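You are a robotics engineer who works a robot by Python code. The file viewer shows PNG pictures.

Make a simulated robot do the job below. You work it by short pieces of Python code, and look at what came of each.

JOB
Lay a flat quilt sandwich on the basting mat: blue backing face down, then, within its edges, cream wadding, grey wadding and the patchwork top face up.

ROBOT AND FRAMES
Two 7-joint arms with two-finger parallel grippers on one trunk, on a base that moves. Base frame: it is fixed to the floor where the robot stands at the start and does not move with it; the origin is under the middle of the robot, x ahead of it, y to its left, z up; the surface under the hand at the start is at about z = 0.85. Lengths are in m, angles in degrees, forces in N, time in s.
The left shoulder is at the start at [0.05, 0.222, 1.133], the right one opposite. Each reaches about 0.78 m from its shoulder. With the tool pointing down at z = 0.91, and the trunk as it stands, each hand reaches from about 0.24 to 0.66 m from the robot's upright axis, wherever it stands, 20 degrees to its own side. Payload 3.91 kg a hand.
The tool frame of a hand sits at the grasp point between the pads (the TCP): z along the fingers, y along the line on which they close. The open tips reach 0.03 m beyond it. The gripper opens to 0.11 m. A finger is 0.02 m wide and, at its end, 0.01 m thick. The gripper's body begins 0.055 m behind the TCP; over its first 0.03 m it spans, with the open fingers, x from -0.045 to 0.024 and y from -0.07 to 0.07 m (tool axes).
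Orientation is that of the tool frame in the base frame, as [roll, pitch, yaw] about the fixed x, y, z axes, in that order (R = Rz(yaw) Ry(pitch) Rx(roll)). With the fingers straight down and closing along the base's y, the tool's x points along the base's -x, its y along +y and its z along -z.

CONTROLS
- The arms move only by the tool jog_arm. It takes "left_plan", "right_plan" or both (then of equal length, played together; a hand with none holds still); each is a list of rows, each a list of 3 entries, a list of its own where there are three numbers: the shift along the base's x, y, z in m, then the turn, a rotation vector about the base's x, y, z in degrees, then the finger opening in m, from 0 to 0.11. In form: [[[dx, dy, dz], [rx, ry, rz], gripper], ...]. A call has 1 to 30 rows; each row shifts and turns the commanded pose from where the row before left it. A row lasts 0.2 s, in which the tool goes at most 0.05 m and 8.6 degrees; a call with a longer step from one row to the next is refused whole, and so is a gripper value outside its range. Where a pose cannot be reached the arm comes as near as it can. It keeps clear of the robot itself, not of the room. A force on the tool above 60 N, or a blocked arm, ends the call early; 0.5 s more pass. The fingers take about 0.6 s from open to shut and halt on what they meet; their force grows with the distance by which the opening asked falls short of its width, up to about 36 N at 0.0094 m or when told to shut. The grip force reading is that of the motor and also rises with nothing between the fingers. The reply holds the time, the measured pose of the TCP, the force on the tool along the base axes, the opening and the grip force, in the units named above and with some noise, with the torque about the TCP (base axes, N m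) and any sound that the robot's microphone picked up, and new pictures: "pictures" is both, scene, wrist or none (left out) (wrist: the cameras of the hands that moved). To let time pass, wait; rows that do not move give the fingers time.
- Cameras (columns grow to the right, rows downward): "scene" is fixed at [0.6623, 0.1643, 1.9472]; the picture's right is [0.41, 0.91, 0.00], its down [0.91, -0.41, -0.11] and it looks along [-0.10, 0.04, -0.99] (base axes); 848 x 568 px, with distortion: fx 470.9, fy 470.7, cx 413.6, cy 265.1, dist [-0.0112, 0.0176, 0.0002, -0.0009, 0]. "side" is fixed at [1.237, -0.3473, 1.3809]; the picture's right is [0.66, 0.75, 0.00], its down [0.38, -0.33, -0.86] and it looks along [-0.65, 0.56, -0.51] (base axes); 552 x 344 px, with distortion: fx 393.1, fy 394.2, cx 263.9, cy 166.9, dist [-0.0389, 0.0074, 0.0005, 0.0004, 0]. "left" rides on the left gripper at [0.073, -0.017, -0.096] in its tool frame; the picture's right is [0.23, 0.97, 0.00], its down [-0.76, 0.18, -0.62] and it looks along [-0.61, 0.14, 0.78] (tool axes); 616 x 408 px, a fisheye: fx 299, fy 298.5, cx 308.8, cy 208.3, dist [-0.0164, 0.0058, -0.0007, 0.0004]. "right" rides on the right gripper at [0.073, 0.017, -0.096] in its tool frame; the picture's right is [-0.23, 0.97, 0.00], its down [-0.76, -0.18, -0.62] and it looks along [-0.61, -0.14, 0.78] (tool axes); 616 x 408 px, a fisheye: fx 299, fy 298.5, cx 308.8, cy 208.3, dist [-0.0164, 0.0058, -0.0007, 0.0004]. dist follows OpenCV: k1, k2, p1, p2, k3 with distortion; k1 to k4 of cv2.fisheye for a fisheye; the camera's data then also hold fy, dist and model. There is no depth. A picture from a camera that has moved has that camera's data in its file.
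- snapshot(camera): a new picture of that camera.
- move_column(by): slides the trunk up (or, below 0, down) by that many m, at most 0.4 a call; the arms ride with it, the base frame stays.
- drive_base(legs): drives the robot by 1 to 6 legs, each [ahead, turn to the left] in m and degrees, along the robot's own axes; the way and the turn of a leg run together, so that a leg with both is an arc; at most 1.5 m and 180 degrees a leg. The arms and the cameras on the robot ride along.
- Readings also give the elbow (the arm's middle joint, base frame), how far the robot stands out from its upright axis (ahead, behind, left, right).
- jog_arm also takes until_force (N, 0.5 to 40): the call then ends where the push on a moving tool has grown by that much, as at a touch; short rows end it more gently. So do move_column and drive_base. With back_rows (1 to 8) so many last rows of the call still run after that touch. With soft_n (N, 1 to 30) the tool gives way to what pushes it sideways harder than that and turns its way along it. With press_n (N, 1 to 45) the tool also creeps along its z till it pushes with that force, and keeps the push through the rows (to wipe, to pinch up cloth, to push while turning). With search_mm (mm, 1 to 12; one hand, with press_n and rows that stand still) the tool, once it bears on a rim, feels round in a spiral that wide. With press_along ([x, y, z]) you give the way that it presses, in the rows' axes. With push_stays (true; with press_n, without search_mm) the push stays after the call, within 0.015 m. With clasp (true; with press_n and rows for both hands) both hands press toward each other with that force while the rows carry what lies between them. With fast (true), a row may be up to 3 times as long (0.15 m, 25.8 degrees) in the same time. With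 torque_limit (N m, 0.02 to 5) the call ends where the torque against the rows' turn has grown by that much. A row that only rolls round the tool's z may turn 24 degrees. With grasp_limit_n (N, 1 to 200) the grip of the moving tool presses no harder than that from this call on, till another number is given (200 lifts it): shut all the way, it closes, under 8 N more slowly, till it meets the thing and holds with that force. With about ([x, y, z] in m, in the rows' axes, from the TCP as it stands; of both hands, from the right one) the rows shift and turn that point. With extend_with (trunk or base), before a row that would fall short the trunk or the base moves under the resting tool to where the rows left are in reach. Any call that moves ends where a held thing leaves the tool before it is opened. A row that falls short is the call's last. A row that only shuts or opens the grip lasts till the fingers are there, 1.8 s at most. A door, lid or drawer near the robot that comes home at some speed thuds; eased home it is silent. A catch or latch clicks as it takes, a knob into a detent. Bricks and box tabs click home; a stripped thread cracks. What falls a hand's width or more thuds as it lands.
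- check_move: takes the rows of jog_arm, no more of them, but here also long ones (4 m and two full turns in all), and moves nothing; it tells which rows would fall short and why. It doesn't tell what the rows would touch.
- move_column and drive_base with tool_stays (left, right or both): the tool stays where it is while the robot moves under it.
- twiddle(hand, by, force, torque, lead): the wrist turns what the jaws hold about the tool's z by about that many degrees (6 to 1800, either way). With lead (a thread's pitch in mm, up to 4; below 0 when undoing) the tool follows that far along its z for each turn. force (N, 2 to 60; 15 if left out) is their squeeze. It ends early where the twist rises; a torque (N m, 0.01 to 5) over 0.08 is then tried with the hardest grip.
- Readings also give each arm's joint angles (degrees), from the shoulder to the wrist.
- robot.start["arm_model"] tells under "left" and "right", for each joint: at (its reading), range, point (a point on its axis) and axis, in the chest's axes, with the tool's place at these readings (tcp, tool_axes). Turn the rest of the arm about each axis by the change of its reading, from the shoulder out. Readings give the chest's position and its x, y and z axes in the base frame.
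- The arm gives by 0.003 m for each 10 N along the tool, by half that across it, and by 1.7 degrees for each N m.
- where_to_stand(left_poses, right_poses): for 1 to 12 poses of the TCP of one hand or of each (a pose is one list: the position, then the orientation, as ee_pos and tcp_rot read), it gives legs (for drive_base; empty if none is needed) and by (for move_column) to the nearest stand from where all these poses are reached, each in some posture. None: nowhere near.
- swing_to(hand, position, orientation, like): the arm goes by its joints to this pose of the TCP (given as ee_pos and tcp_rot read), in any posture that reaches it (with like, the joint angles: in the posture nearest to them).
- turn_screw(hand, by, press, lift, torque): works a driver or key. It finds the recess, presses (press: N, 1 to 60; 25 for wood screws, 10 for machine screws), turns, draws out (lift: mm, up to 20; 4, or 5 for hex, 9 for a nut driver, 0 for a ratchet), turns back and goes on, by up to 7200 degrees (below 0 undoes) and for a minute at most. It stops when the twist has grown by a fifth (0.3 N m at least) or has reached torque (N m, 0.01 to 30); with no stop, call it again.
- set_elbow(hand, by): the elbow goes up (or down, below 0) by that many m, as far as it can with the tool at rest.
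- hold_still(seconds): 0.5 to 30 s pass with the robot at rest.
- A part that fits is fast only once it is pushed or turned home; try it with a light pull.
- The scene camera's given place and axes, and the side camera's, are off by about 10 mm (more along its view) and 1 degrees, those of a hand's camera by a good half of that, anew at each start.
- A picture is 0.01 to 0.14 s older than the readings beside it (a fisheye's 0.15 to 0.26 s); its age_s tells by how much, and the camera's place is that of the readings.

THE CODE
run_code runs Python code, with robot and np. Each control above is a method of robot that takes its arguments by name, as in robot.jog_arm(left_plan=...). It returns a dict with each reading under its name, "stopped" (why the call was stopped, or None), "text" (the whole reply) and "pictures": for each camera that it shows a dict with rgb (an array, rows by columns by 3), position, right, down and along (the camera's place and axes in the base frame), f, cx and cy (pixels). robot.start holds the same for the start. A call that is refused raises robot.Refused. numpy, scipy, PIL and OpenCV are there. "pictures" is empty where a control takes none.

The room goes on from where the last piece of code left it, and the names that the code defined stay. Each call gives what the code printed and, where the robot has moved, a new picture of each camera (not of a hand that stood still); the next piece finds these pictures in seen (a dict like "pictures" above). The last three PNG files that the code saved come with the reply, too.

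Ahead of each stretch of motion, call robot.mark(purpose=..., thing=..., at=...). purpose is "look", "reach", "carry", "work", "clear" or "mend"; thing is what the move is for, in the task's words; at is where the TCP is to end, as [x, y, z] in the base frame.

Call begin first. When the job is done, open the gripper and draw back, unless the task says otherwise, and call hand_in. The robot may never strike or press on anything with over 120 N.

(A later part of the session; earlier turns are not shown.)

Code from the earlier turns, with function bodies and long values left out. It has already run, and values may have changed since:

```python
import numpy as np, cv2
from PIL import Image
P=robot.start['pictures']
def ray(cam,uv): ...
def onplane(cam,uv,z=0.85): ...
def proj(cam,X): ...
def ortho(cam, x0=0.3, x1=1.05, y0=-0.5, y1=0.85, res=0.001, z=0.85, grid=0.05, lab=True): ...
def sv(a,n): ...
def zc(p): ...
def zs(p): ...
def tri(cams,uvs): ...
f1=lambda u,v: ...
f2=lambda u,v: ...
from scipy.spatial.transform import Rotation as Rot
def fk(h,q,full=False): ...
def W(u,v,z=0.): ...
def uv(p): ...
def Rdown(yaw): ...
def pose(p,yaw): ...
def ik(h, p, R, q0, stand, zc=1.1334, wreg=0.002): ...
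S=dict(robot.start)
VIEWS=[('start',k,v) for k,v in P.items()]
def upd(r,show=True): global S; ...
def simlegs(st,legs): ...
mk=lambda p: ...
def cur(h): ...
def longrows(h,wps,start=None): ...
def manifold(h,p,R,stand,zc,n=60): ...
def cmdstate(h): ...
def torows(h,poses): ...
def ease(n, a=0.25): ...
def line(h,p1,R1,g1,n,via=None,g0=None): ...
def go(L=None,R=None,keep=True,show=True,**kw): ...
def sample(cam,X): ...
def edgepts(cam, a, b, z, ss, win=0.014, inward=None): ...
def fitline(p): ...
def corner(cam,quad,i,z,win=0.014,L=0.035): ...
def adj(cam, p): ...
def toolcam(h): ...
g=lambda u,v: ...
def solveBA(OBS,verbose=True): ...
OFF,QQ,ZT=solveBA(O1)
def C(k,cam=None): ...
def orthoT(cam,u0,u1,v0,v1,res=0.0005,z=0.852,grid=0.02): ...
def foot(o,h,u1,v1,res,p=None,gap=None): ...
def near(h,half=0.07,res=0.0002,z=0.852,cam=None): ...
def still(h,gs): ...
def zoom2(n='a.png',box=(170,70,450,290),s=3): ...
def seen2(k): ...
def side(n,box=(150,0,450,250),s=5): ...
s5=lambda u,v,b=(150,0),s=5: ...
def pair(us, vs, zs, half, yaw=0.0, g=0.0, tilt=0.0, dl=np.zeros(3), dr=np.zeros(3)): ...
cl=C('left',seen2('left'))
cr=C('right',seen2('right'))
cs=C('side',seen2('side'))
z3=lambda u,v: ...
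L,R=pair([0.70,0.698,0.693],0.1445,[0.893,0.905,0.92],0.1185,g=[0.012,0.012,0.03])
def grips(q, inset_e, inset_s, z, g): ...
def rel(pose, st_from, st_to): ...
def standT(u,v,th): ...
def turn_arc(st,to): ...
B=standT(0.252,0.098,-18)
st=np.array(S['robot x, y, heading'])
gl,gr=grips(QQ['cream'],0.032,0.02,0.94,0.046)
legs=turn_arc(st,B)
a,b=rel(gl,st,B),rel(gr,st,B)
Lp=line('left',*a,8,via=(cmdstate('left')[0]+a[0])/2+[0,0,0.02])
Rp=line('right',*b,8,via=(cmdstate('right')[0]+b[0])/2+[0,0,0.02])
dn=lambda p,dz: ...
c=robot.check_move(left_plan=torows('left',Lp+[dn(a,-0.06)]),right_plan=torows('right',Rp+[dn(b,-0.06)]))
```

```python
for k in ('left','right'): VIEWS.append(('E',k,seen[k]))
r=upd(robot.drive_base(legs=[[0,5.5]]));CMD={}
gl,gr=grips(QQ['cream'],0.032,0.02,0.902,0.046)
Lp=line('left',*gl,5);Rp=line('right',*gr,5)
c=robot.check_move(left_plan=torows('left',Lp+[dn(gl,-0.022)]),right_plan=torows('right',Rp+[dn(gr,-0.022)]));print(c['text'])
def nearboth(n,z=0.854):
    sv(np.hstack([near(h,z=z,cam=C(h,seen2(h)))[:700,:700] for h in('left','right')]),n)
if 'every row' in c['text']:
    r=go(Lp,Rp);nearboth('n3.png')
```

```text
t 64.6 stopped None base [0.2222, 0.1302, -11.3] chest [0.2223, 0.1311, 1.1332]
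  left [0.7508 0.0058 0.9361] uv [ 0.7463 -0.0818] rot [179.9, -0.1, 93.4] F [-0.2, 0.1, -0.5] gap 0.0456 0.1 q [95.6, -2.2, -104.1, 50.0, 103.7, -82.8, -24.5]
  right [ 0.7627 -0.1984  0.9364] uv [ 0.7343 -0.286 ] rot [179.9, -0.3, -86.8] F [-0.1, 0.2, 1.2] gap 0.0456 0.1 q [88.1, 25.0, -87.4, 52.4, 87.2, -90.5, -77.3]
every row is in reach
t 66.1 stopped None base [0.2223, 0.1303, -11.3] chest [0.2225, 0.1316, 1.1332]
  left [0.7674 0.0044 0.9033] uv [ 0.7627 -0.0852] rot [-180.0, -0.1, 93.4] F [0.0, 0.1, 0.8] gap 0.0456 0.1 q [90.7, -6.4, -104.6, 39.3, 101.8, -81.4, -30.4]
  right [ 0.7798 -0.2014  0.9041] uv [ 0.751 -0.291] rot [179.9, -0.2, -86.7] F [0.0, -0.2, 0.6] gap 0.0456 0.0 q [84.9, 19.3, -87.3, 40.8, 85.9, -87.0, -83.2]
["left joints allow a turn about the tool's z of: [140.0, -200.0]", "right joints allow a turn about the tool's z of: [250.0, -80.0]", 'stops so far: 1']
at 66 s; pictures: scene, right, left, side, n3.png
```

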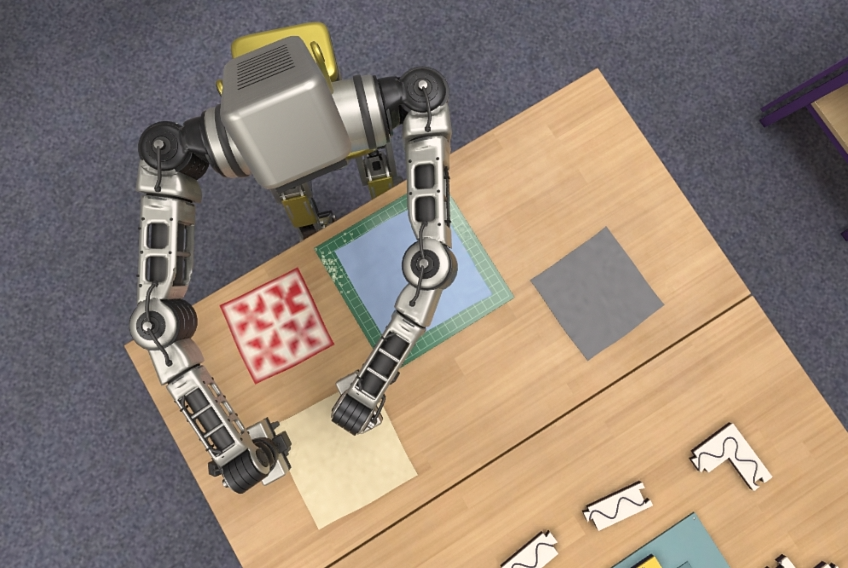

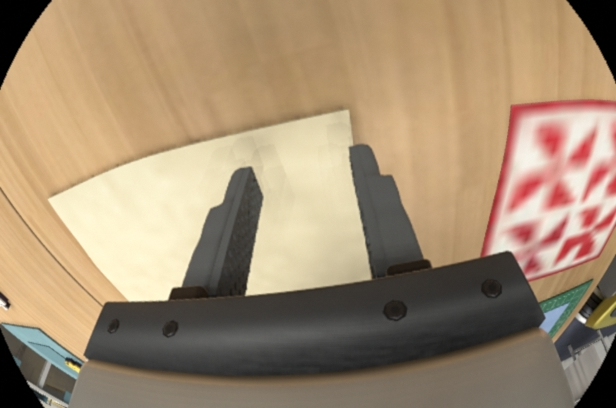

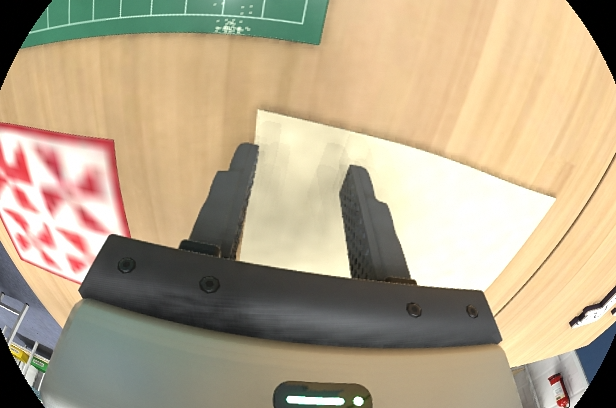

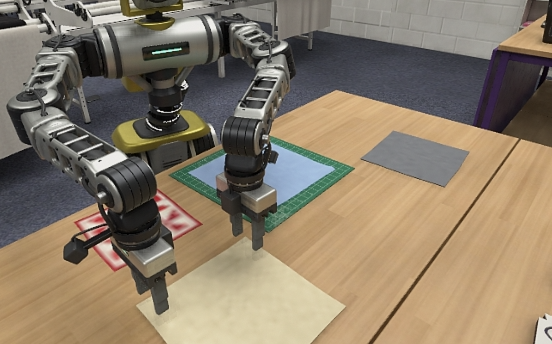

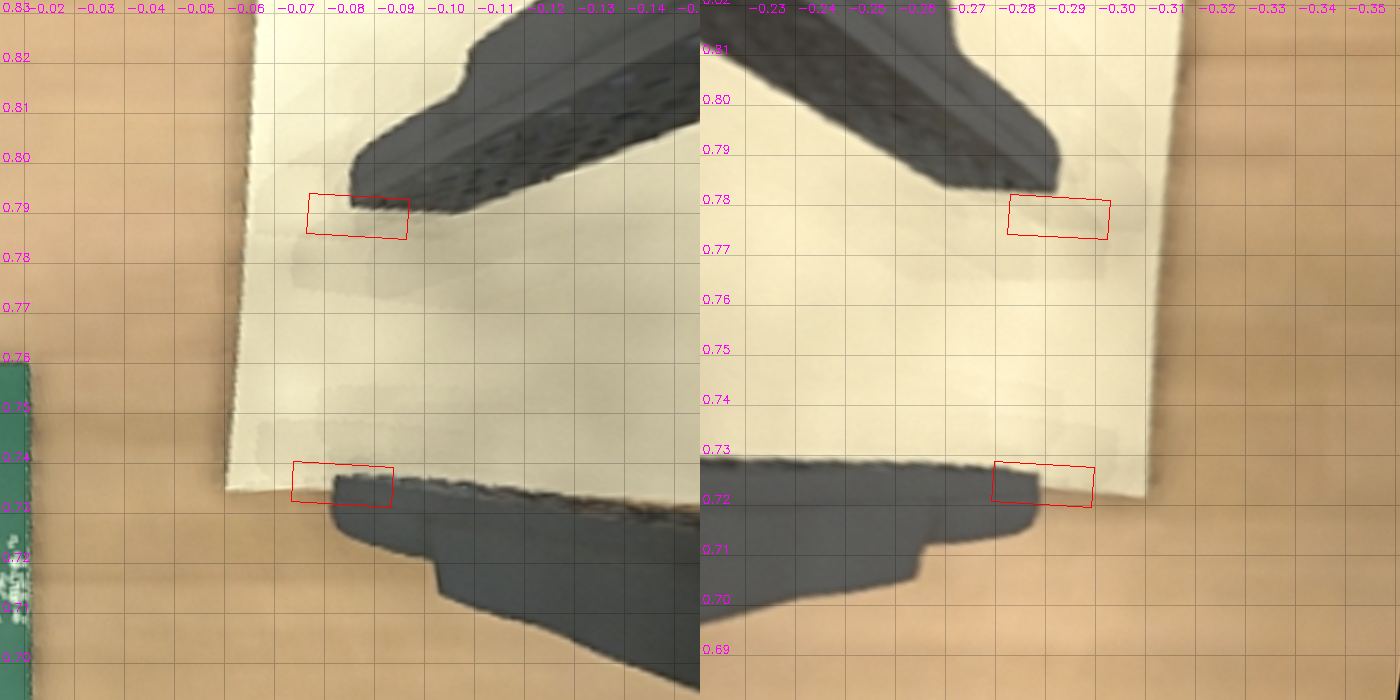

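```python
for k in ('left','right'): VIEWS.append(('F',k,seen[k]))
pl=W(0.7685,-0.084,0.888);pr=W(0.7565,-0.292,0.888)
r=go(line('left',pl,gl[1],0.046,2),line('right',pr,gr[1],0.046,2),show=False)
r=go(still('left',[.046]*4+[0]),still('right',[.046]*4+[0]),keep=False,press_n=4)
zoom2('z8.png')
```

```text
["left joints allow a turn about the tool's z of: [140.0, -200.0]", "right joints allow a turn about the tool's z of: [250.0, -80.0]", 'stops so far: 1']
t 69.5 stopped None base [0.2223, 0.1303, -11.3] chest [0.2222, 0.1317, 1.1336]
  left [0.7719 0.0065 0.8836] uv [ 0.7674 -0.0836] rot [179.8, 0.3, 93.3] F [-0.6, -1.0, 4.9] gap 0.0036 35.7 q [88.2, -6.8, -104.6, 37.3, 100.5, -79.5, -31.9]
  right [ 0.7834 -0.2015  0.8828] uv [ 0.7545 -0.2915] rot [-179.8, 0.3, -86.5] F [0.5, 0.9, 3.6] gap 0.0039 36.6 q [82.8, 17.4, -86.8, 36.7, 85.2, -84.8, -85.4]
["left joints allow a turn about the tool's z of: [140.0, -200.0]", "right joints allow a turn about the tool's z of: [260.0, -80.0]", 'stops so far: 1']
at 69 s; pictures: scene, right, left, side, z8.png
```

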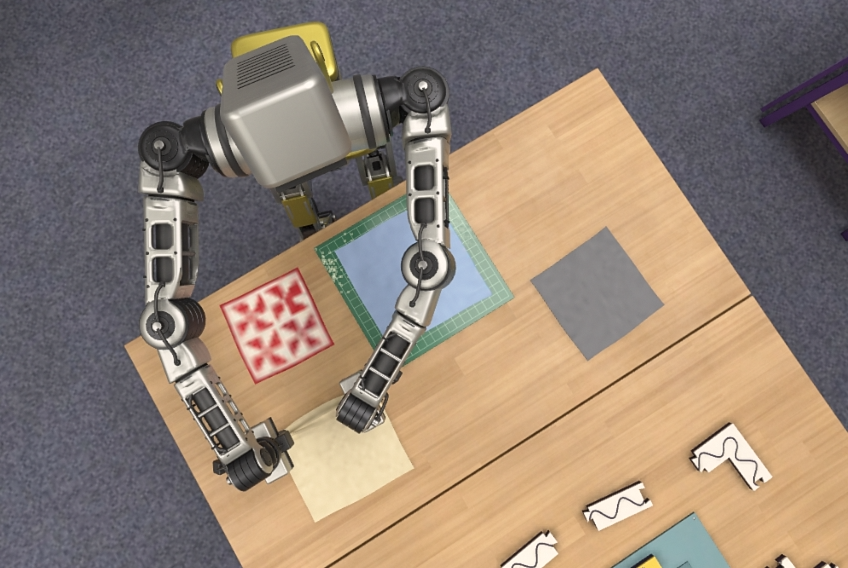

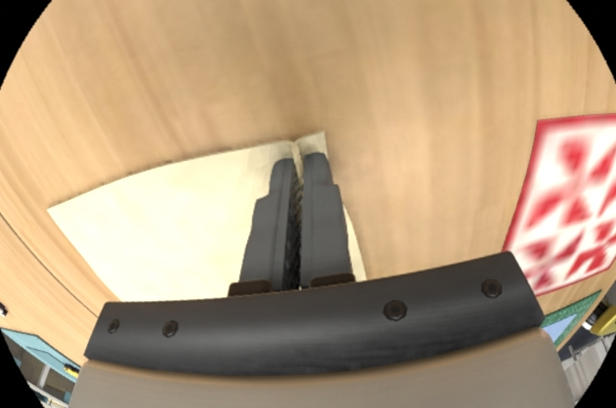

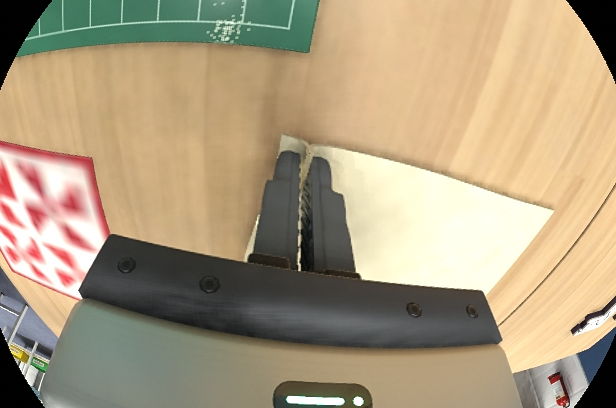

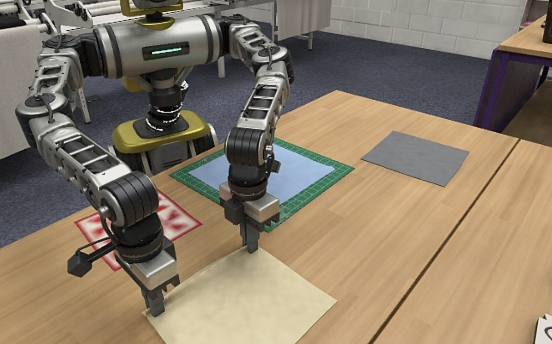

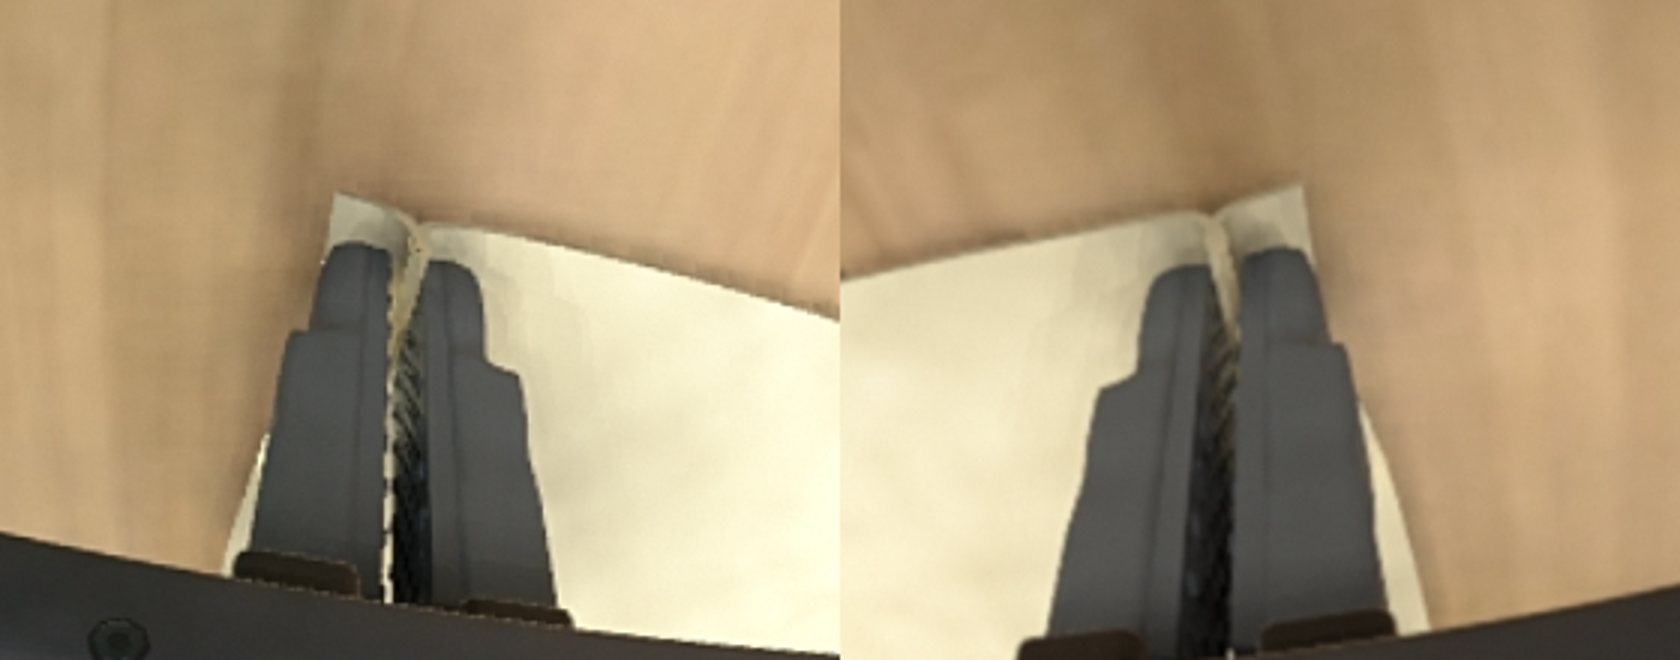

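```python
CMD={};st=np.array(S['robot x, y, heading'])
legs=[[-0.07,18.0]];A2=simlegs(st,legs);print(uv(A2[:2]),A2)
half=np.linalg.norm(pl-pr)/2;print(half)
Lt,Rt=pair([0.715],0.144,1.105,half)
a,b=rel(Lt[0],st,A2),rel(Rt[0],st,A2)
ca=uv((a[0]+b[0])/2);c0=uv((cur('left')[0]+cur('right')[0])/2);print(c0,ca)
s=ease(18,0.25)
sz=np.clip(s/0.72,0,1);sz=1-(1-sz)**1.4
sh=np.clip((s-0.4)/0.6,0,1)**1.6
yaw0=-3.3;yaw1=st[2]-A2[2]
L,R=pair(c0[0]+(ca[0]-c0[0])*sh-0.008*np.sin(np.pi*s),c0[1]+(ca[1]-c0[1])*sh,0.8835+(1.105-0.8835)*sz,half,yaw=yaw0+(yaw1-yaw0)*sh)
c=robot.check_move(left_plan=torows('left',L),right_plan=torows('right',R));print(c['text'])
if 'every row' in c['text']:
    robot.mark(purpose='carry',thing='cream wadding',at=W(0.515,0.248,0.89).tolist())
    r=go(L,R)
    if not r['stopped'] and min(r['left_finger_gap'],r['right_finger_gap'])>0.001:
        r=upd(robot.drive_base(legs=legs));CMD={}
        side('s7.png',(130,30,400,260),5)
```

```text
[0.1671 0.1144] [0.1526 0.1331 6.7   ]
0.10417293314484334
[ 0.761  -0.1876] [ 0.7662 -0.0377]
every row is in reach
t 73.6 stopped None base [0.2223, 0.1303, -11.3] chest [0.2221, 0.1305, 1.1339]
  left [0.7861 0.1541 1.1017] uv [0.7987 0.0613] rot [-179.5, -0.5, 78.8] F [0.5, -2.2, -0.6] gap 0.0038 36.6 q [110.4, 18.5, -95.5, 57.7, 105.8, -101.9, -50.0]
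  right [ 0.7458 -0.049   1.1024] uv [ 0.735  -0.1357] rot [180.0, -0.3, -100.9] F [-0.1, 1.3, 0.0] gap 0.0039 36.0 q [103.6, 9.3, -80.7, 51.7, 93.5, -107.5, -46.3]
["left joints allow a turn about the tool's z of: [120.0, -230.0]", "right joints allow a turn about the tool's z of: [220.0, -120.0]", 'stops so far: 1']
t 75.4 stopped None base [0.1491, 0.1328, 6.4] chest [0.1515, 0.134, 1.1338]
  left [0.681  0.329  1.1025] uv [0.7147 0.2473] rot [-179.5, -0.3, 96.7] F [-0.4, -1.9, -0.3] gap 0.0038 35.7 q [110.3, 18.6, -95.3, 57.7, 105.8, -101.8, -49.8]
  right [0.7052 0.1206 1.1038] uv [0.7145 0.0375] rot [179.9, -0.2, -83.4] F [0.1, 1.9, -0.1] gap 0.0039 36.4 q [103.6, 9.3, -80.6, 51.8, 93.4, -107.6, -46.1]
at 76 s; pictures: scene, right, left, side, s7.png
```

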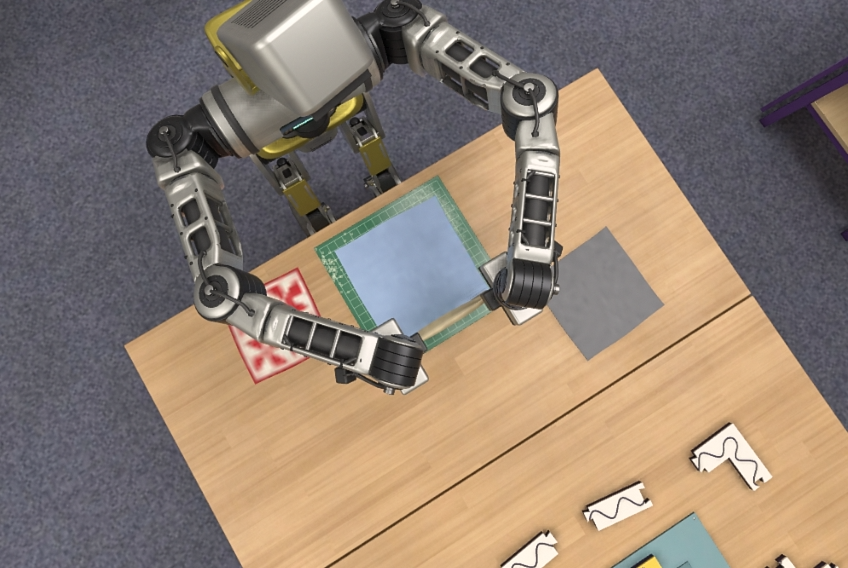

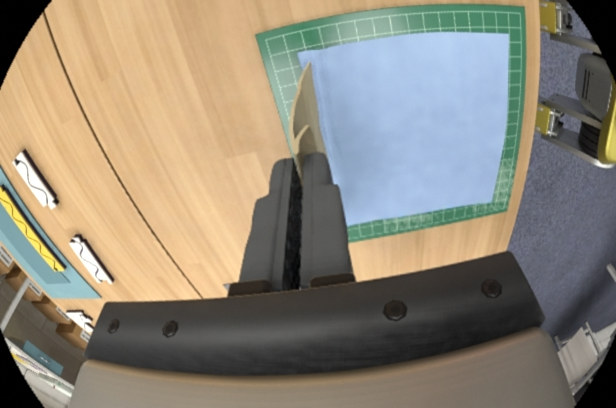

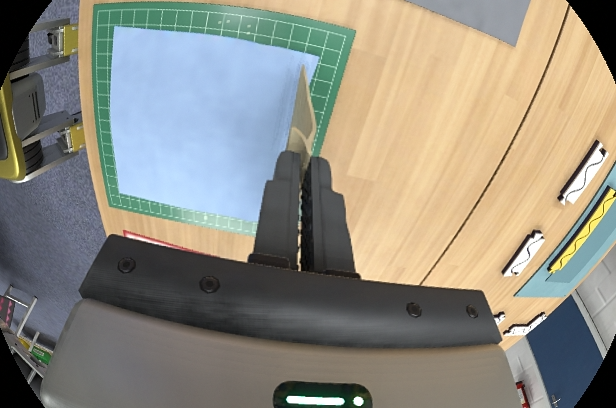

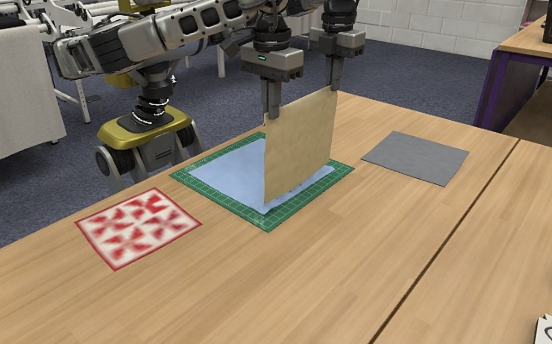

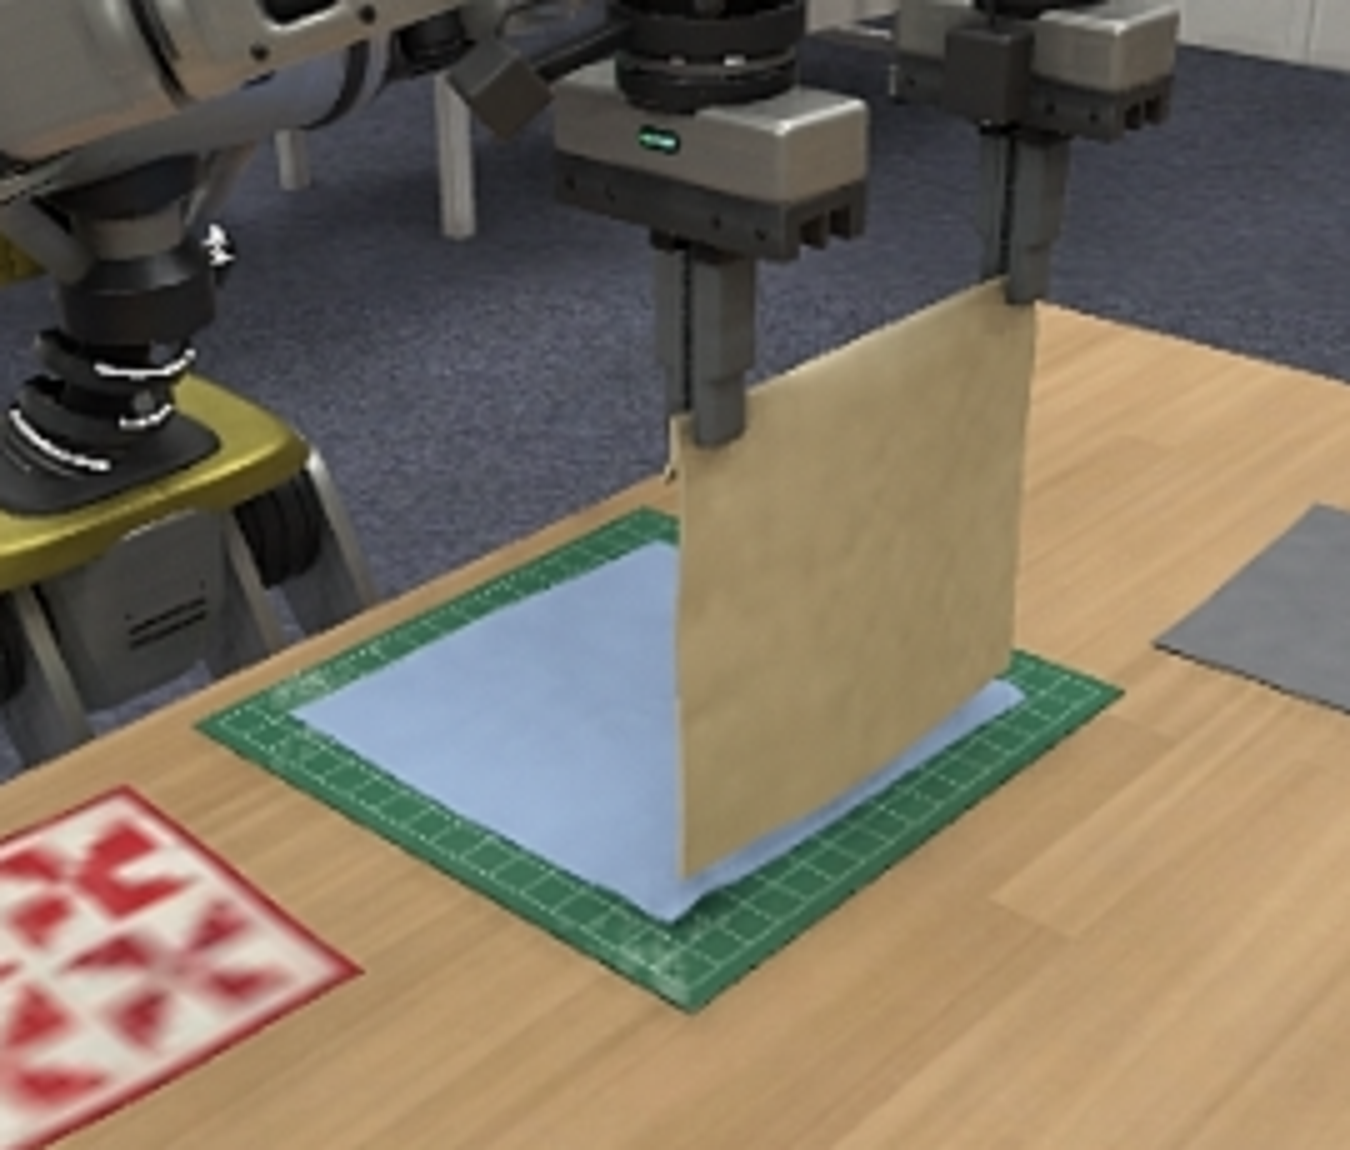

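```python
cl=C('left',seen2('left'));cr=C('right',seen2('right'));cs=C('side',seen2('side'));cc=C('scene',seen2('scene'))
a=np.hstack([c['rgb'][30:190,250:370] for c in (cl,cr)]);Image.fromarray(a).resize((1440,960),Image.BICUBIC).save('z9.png')
Image.fromarray(cs['rgb']).crop((240,140,360,230)).resize((1440,1080),Image.BICUBIC).save('s8.png')
sv(np.hstack([orthoT(c,.40,.78,-.045,.335,z=0.8548,res=0.0006) for c in (cl,cc,cr)]),'o3.png')
```

```text
at 76 s; pictures: z9.png, s8.png, o3.png
```

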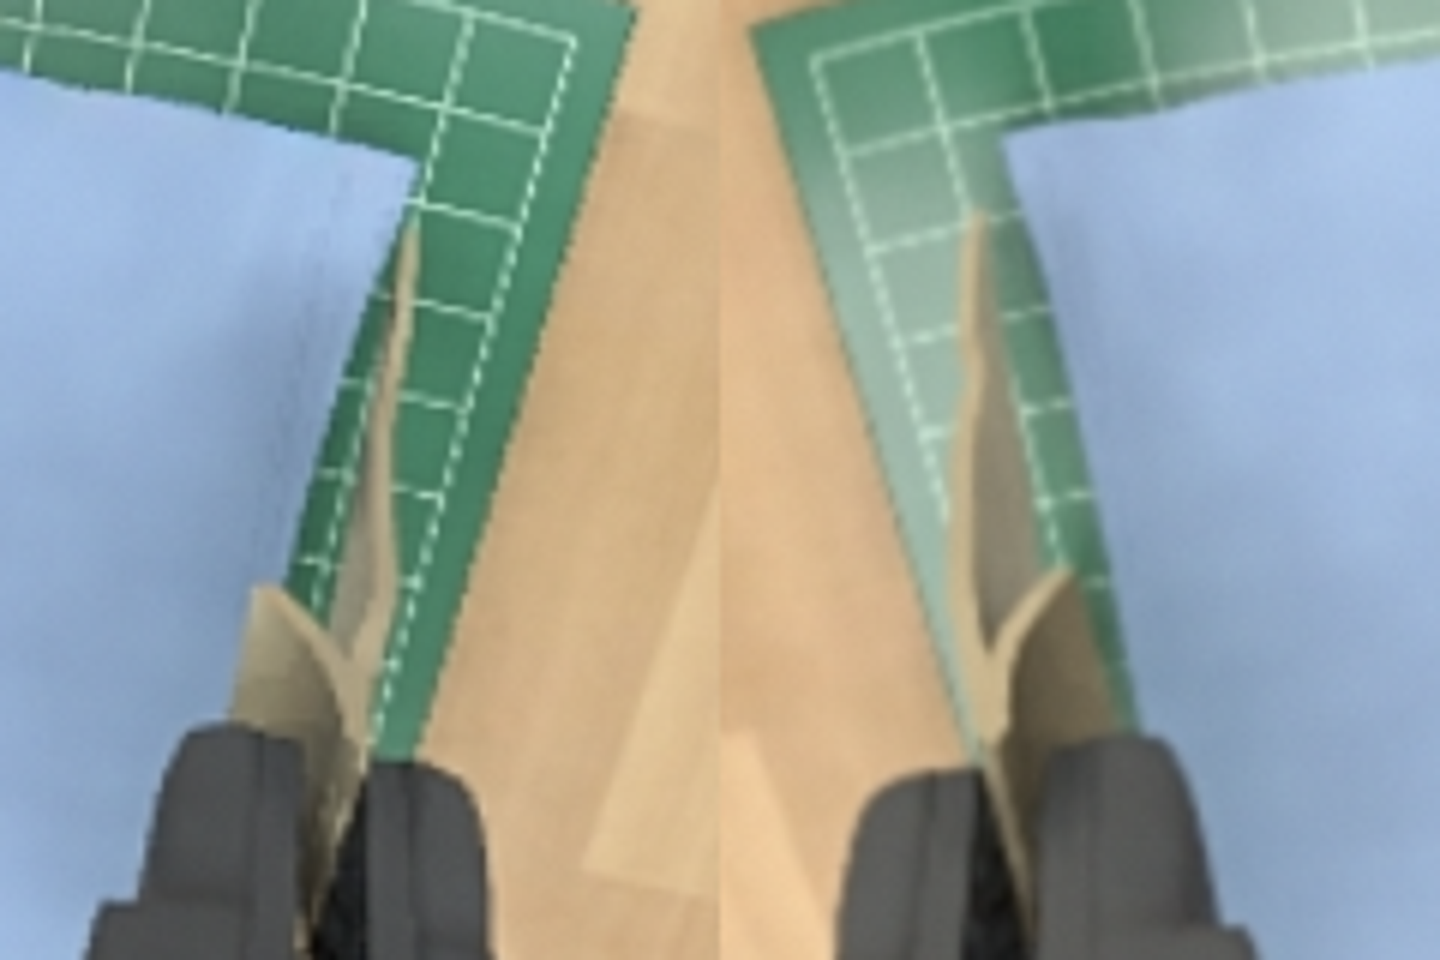

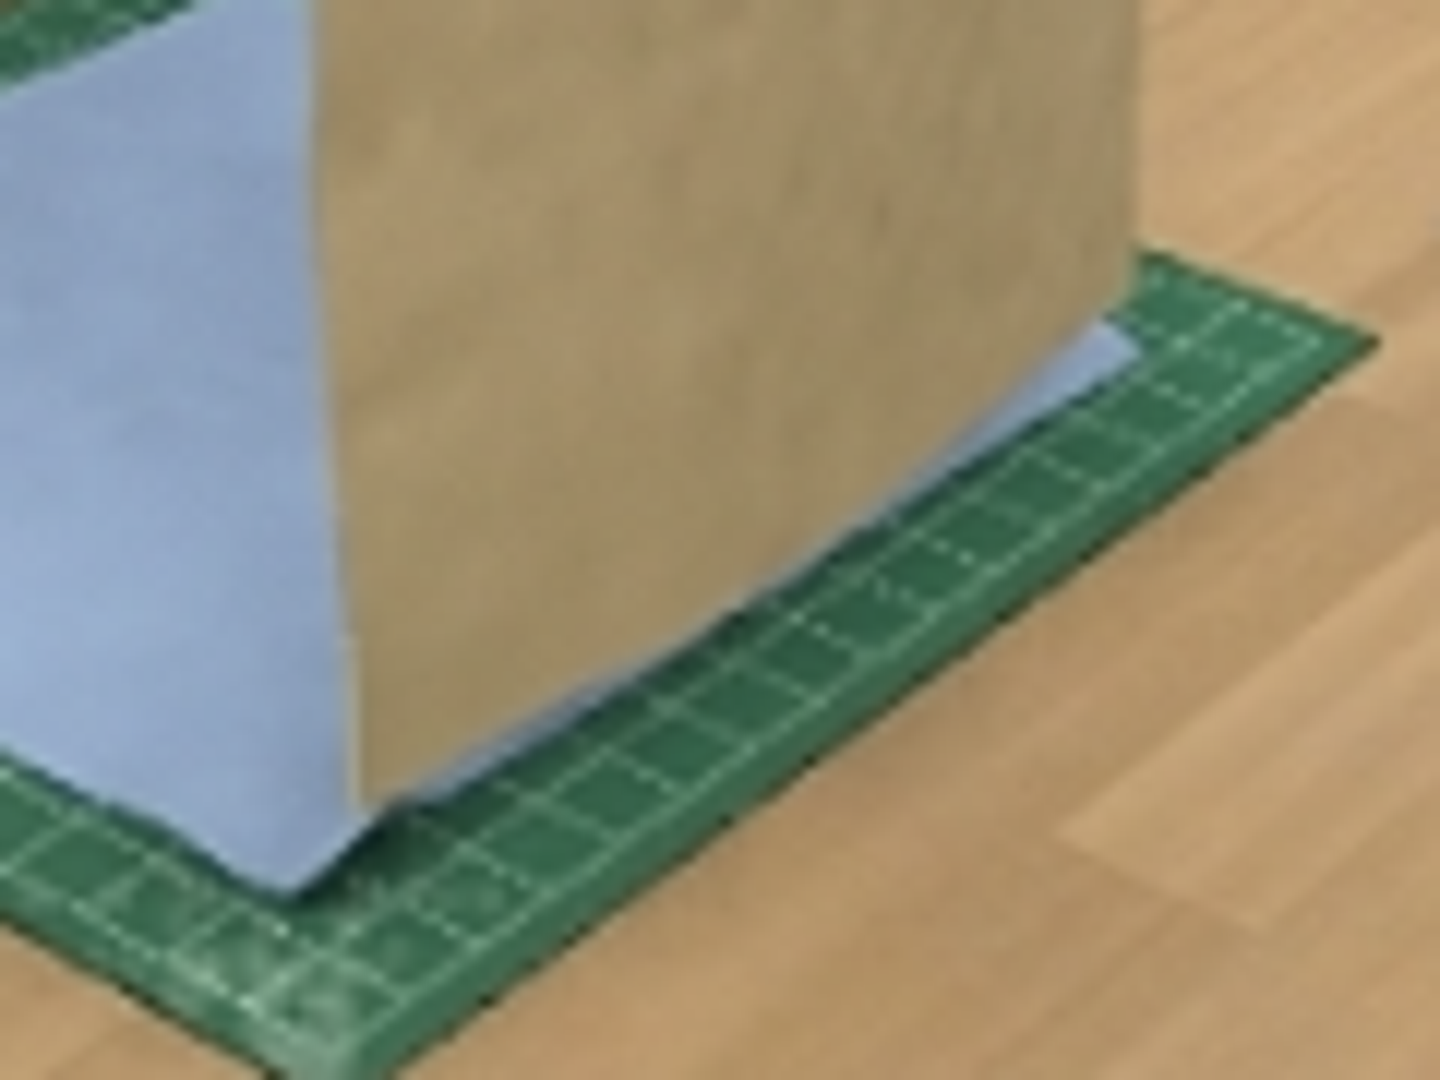

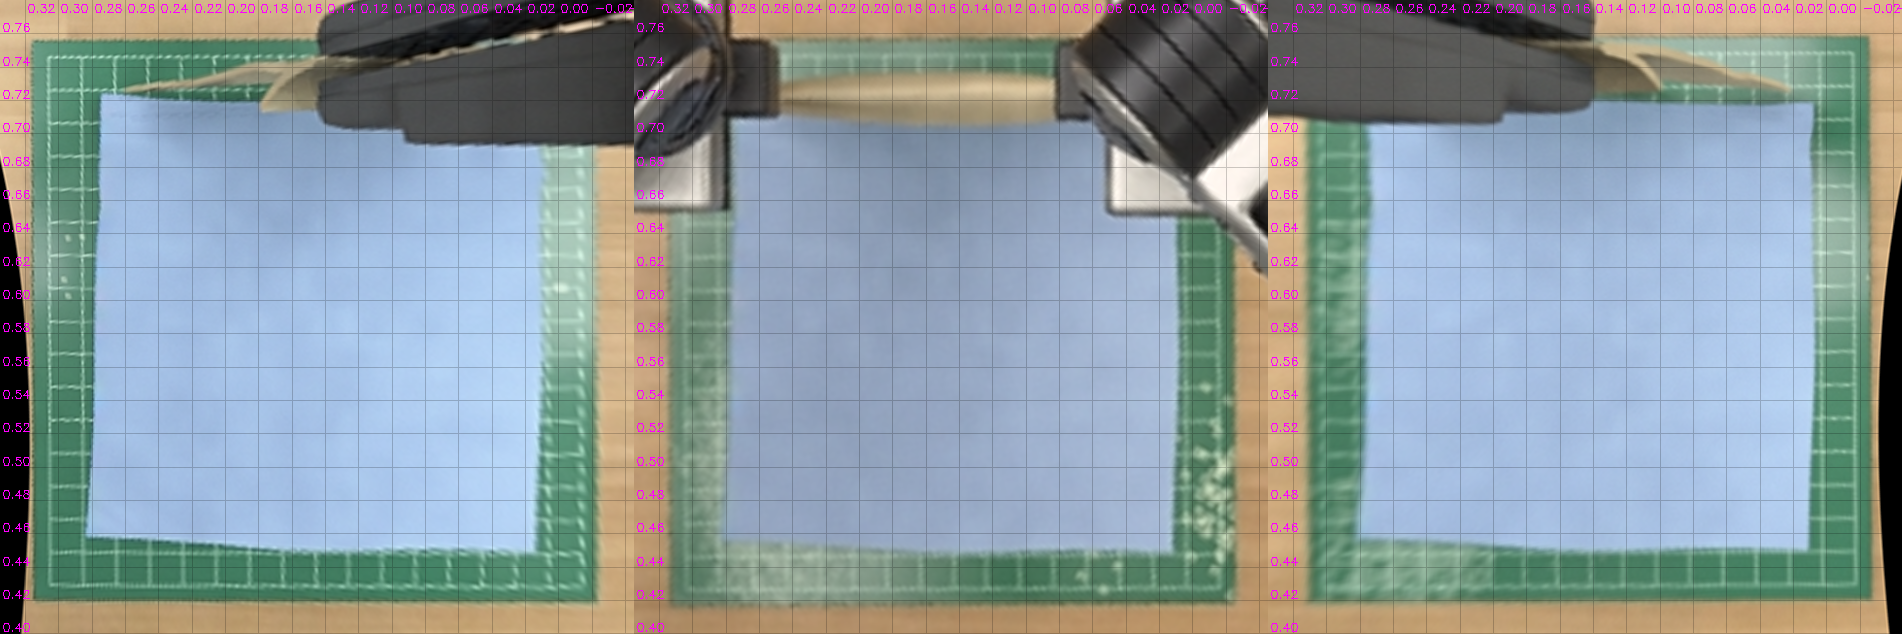

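```python
z9=lambda u,v:(250+((u%720)+.5)/6-.5,30+(v+.5)/6-.5)
a=tri([cs,cl],[s5(1128,293,(240,140),12),z9(412,222)]);b=tri([cs,cr],[s5(357,812,(240,140),12),z9(980,210)])
print(uv(a),a[2],uv(b),b[2],np.linalg.norm(a-b))
print(uv(QQ['cream']))
sv(orthoT(C('scene',P['scene']),.70,1.0,-.34,-.04,z=0.8545,res=0.0004,grid=0.01),'o4.png')
```

```text
[0.7234 0.2654] 0.8747912559113373 [0.7239 0.0182] 0.8767300240799413 0.2472040065300896
[[ 0.7185 -0.3084]
 [ 0.7323 -0.0643]
 [ 0.9771 -0.0784]
 [ 0.9638 -0.3235]]
at 76 s; pictures: o4.png
```

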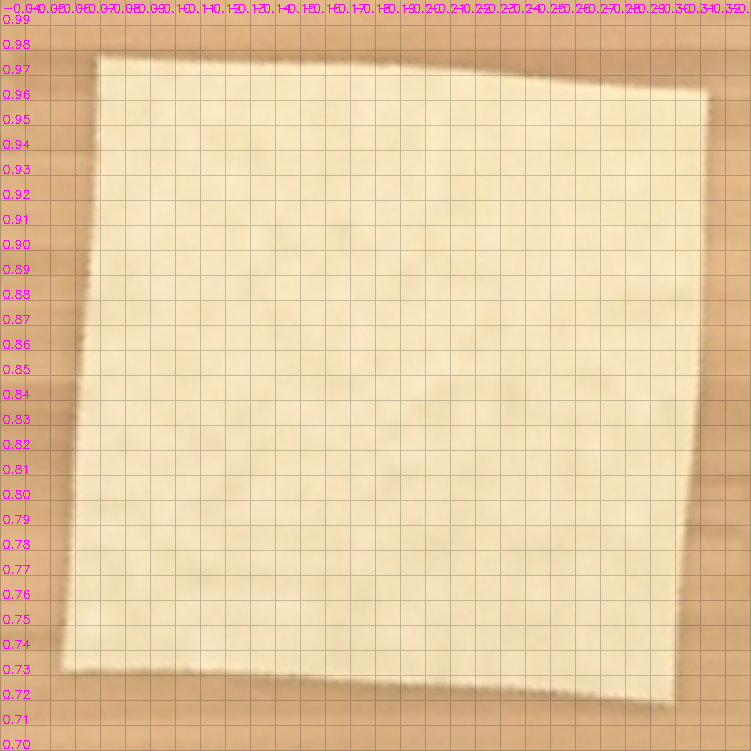

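```python
CMD={}
half=0.1037
def laypath(ds,ufar,vc,uc,yaw,Lh,zs,off,half,cutmax=0.015,g=0.):
    # ds: drop after the touch; free edge stays at ufar
    ds=np.array(ds,float);h=Lh-ds
    cut=off+(cutmax-off)*(1-np.exp(-np.maximum(ds,0)/0.012));cut=np.minimum(cut,0.45*h)
    X=np.maximum(ds,0)+cut;u=ufar-X
    return pair(u,vc+np.tan(np.radians(yaw))*(u-uc),zs+h+0.03,half,yaw=yaw,g=g)
PAR=dict(ufar=0.7085,vc=0.1453,uc=0.585,yaw=-1.3,Lh=0.197,zs=0.856,off=0.009,half=half,cutmax=0.021)
L0,R0=pair([0.710,0.704,0.7005],0.1428,[1.103,1.099,1.093],half,yaw=[-0.4,-0.9,-1.3])
L,R=laypath([-0.004,0.002,0.008,0.016,0.026,0.038,0.05,0.058],**PAR)
r=go(L0+L,R0+R)
def look3(n,z=0.858,box=(.40,.78,-.045,.335),res=0.0006):
    global cl,cr,cs,cc
    cl=C('left',seen2('left'));cr=C('right',seen2('right'));cs=C('side',seen2('side'));cc=C('scene',seen2('scene'))
    sv(np.hstack([orthoT(c,*box,z=z,res=res) for c in (cl,cc,cr)]),n)
look3('o5.png');side('s9.png',(160,100,360,240),7)
```

```text
t 78.8 stopped None base [0.1489, 0.1327, 6.4] chest [0.1516, 0.134, 1.1357]
  left [0.5991 0.3182 1.0242] uv [0.6321 0.2461] rot [179.9, -0.1, 95.4] F [-0.2, 0.5, -1.6] gap 0.0038 36.0 q [105.3, 33.4, -96.2, 93.1, 102.7, -91.8, -31.7]
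  right [0.6178 0.1128 1.0243] uv [0.6267 0.04  ] rot [179.9, -0.1, -84.6] F [0.3, -0.2, 0.7] gap 0.0039 35.7 q [93.4, 23.4, -79.8, 89.2, 93.1, -101.7, -22.5]
["left joints allow a turn about the tool's z of: [140.0, -210.0]", "right joints allow a turn about the tool's z of: [190.0, -150.0]", 'stops so far: 1']
at 80 s; pictures: scene, right, left, side, o5.png, s9.png
```

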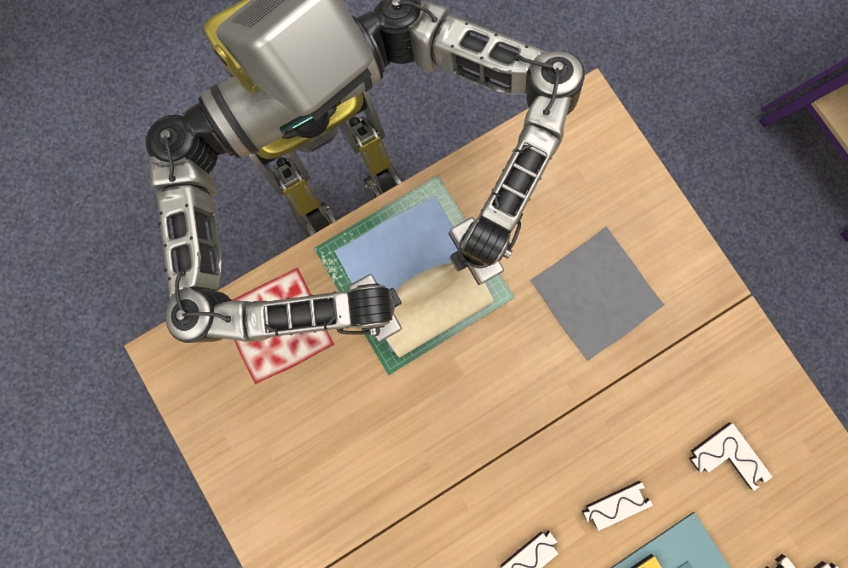

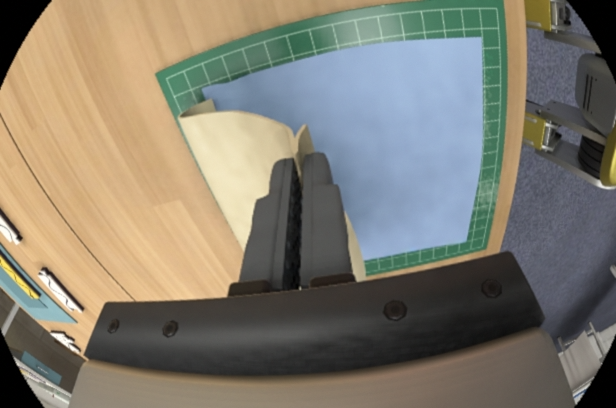

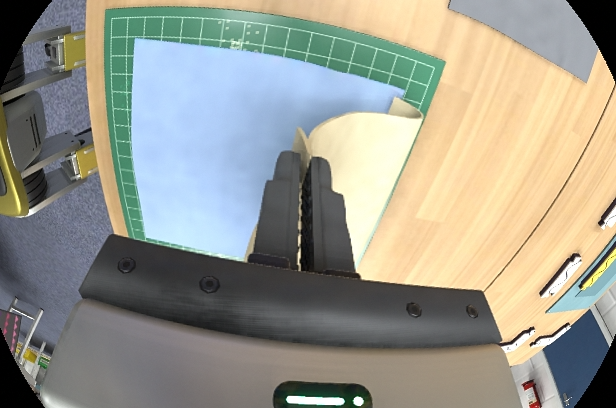

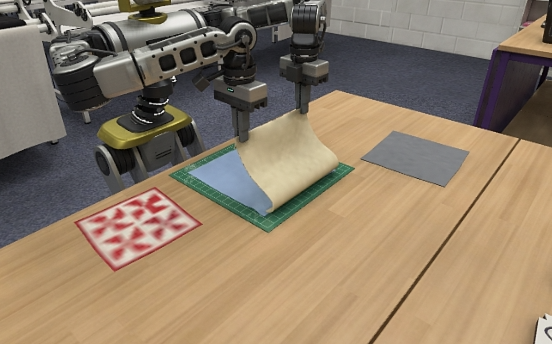

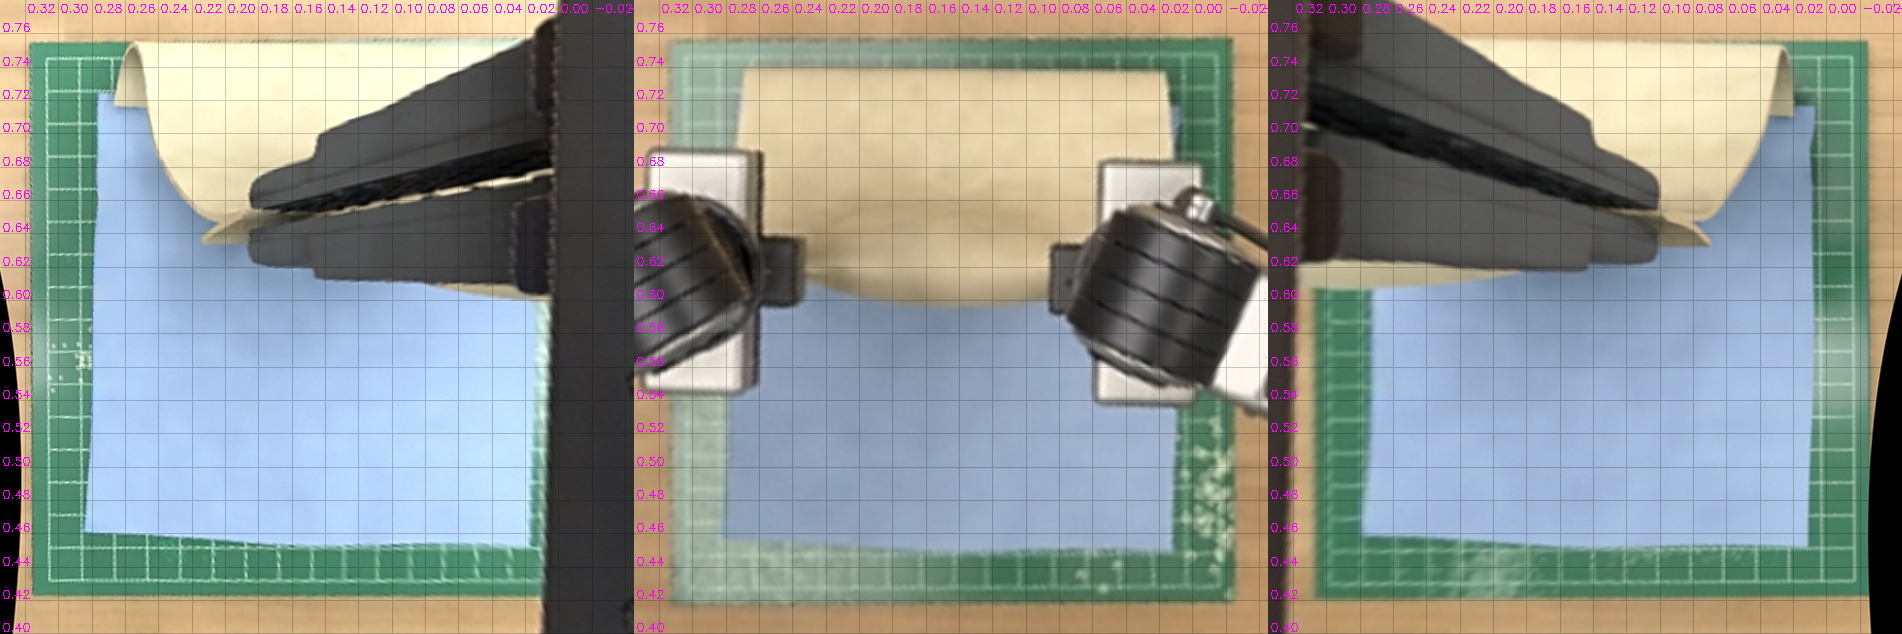

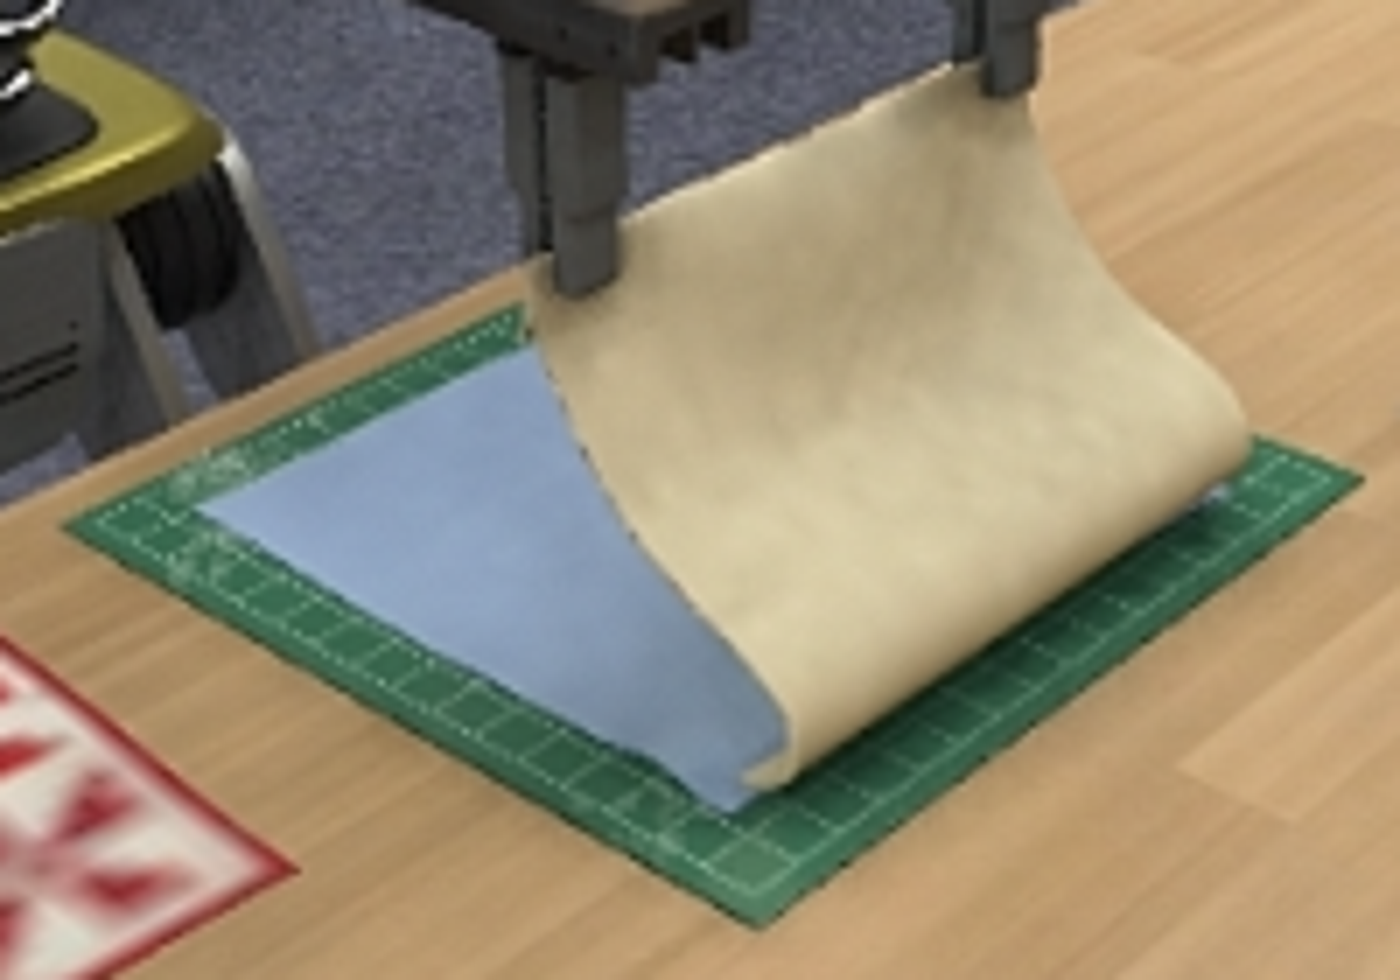

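```python
L,R=pair([0.629,0.629,0.630,0.631,0.632],0.1442,[1.031,1.04,1.049,1.055,1.058],half,yaw=-1.3)
robot.mark(purpose='mend',thing='cream wadding',at=L[-1][0].tolist())
r=go(L,R)
look3('o6.png');side('s10.png',(160,100,360,240),7)
```

```text
t 81.1 stopped None base [0.1489, 0.1327, 6.4] chest [0.1515, 0.1344, 1.1341]
  left [0.602  0.3182 1.0578] uv [0.635  0.2458] rot [-180.0, -0.1, 95.3] F [0.5, -0.1, -0.1] gap 0.0038 36.4 q [108.8, 32.2, -94.8, 89.9, 105.7, -95.4, -33.2]
  right [0.6205 0.1133 1.057 ] uv [0.6295 0.0401] rot [179.8, -0.1, -84.6] F [-0.7, -0.2, 1.0] gap 0.0039 35.7 q [99.5, 22.6, -81.8, 86.1, 98.3, -102.5, -23.9]
["left joints allow a turn about the tool's z of: [140.0, -220.0]", "right joints allow a turn about the tool's z of: [200.0, -140.0]", 'stops so far: 1']
at 81 s; pictures: scene, right, left, side, o6.png, s10.png
```

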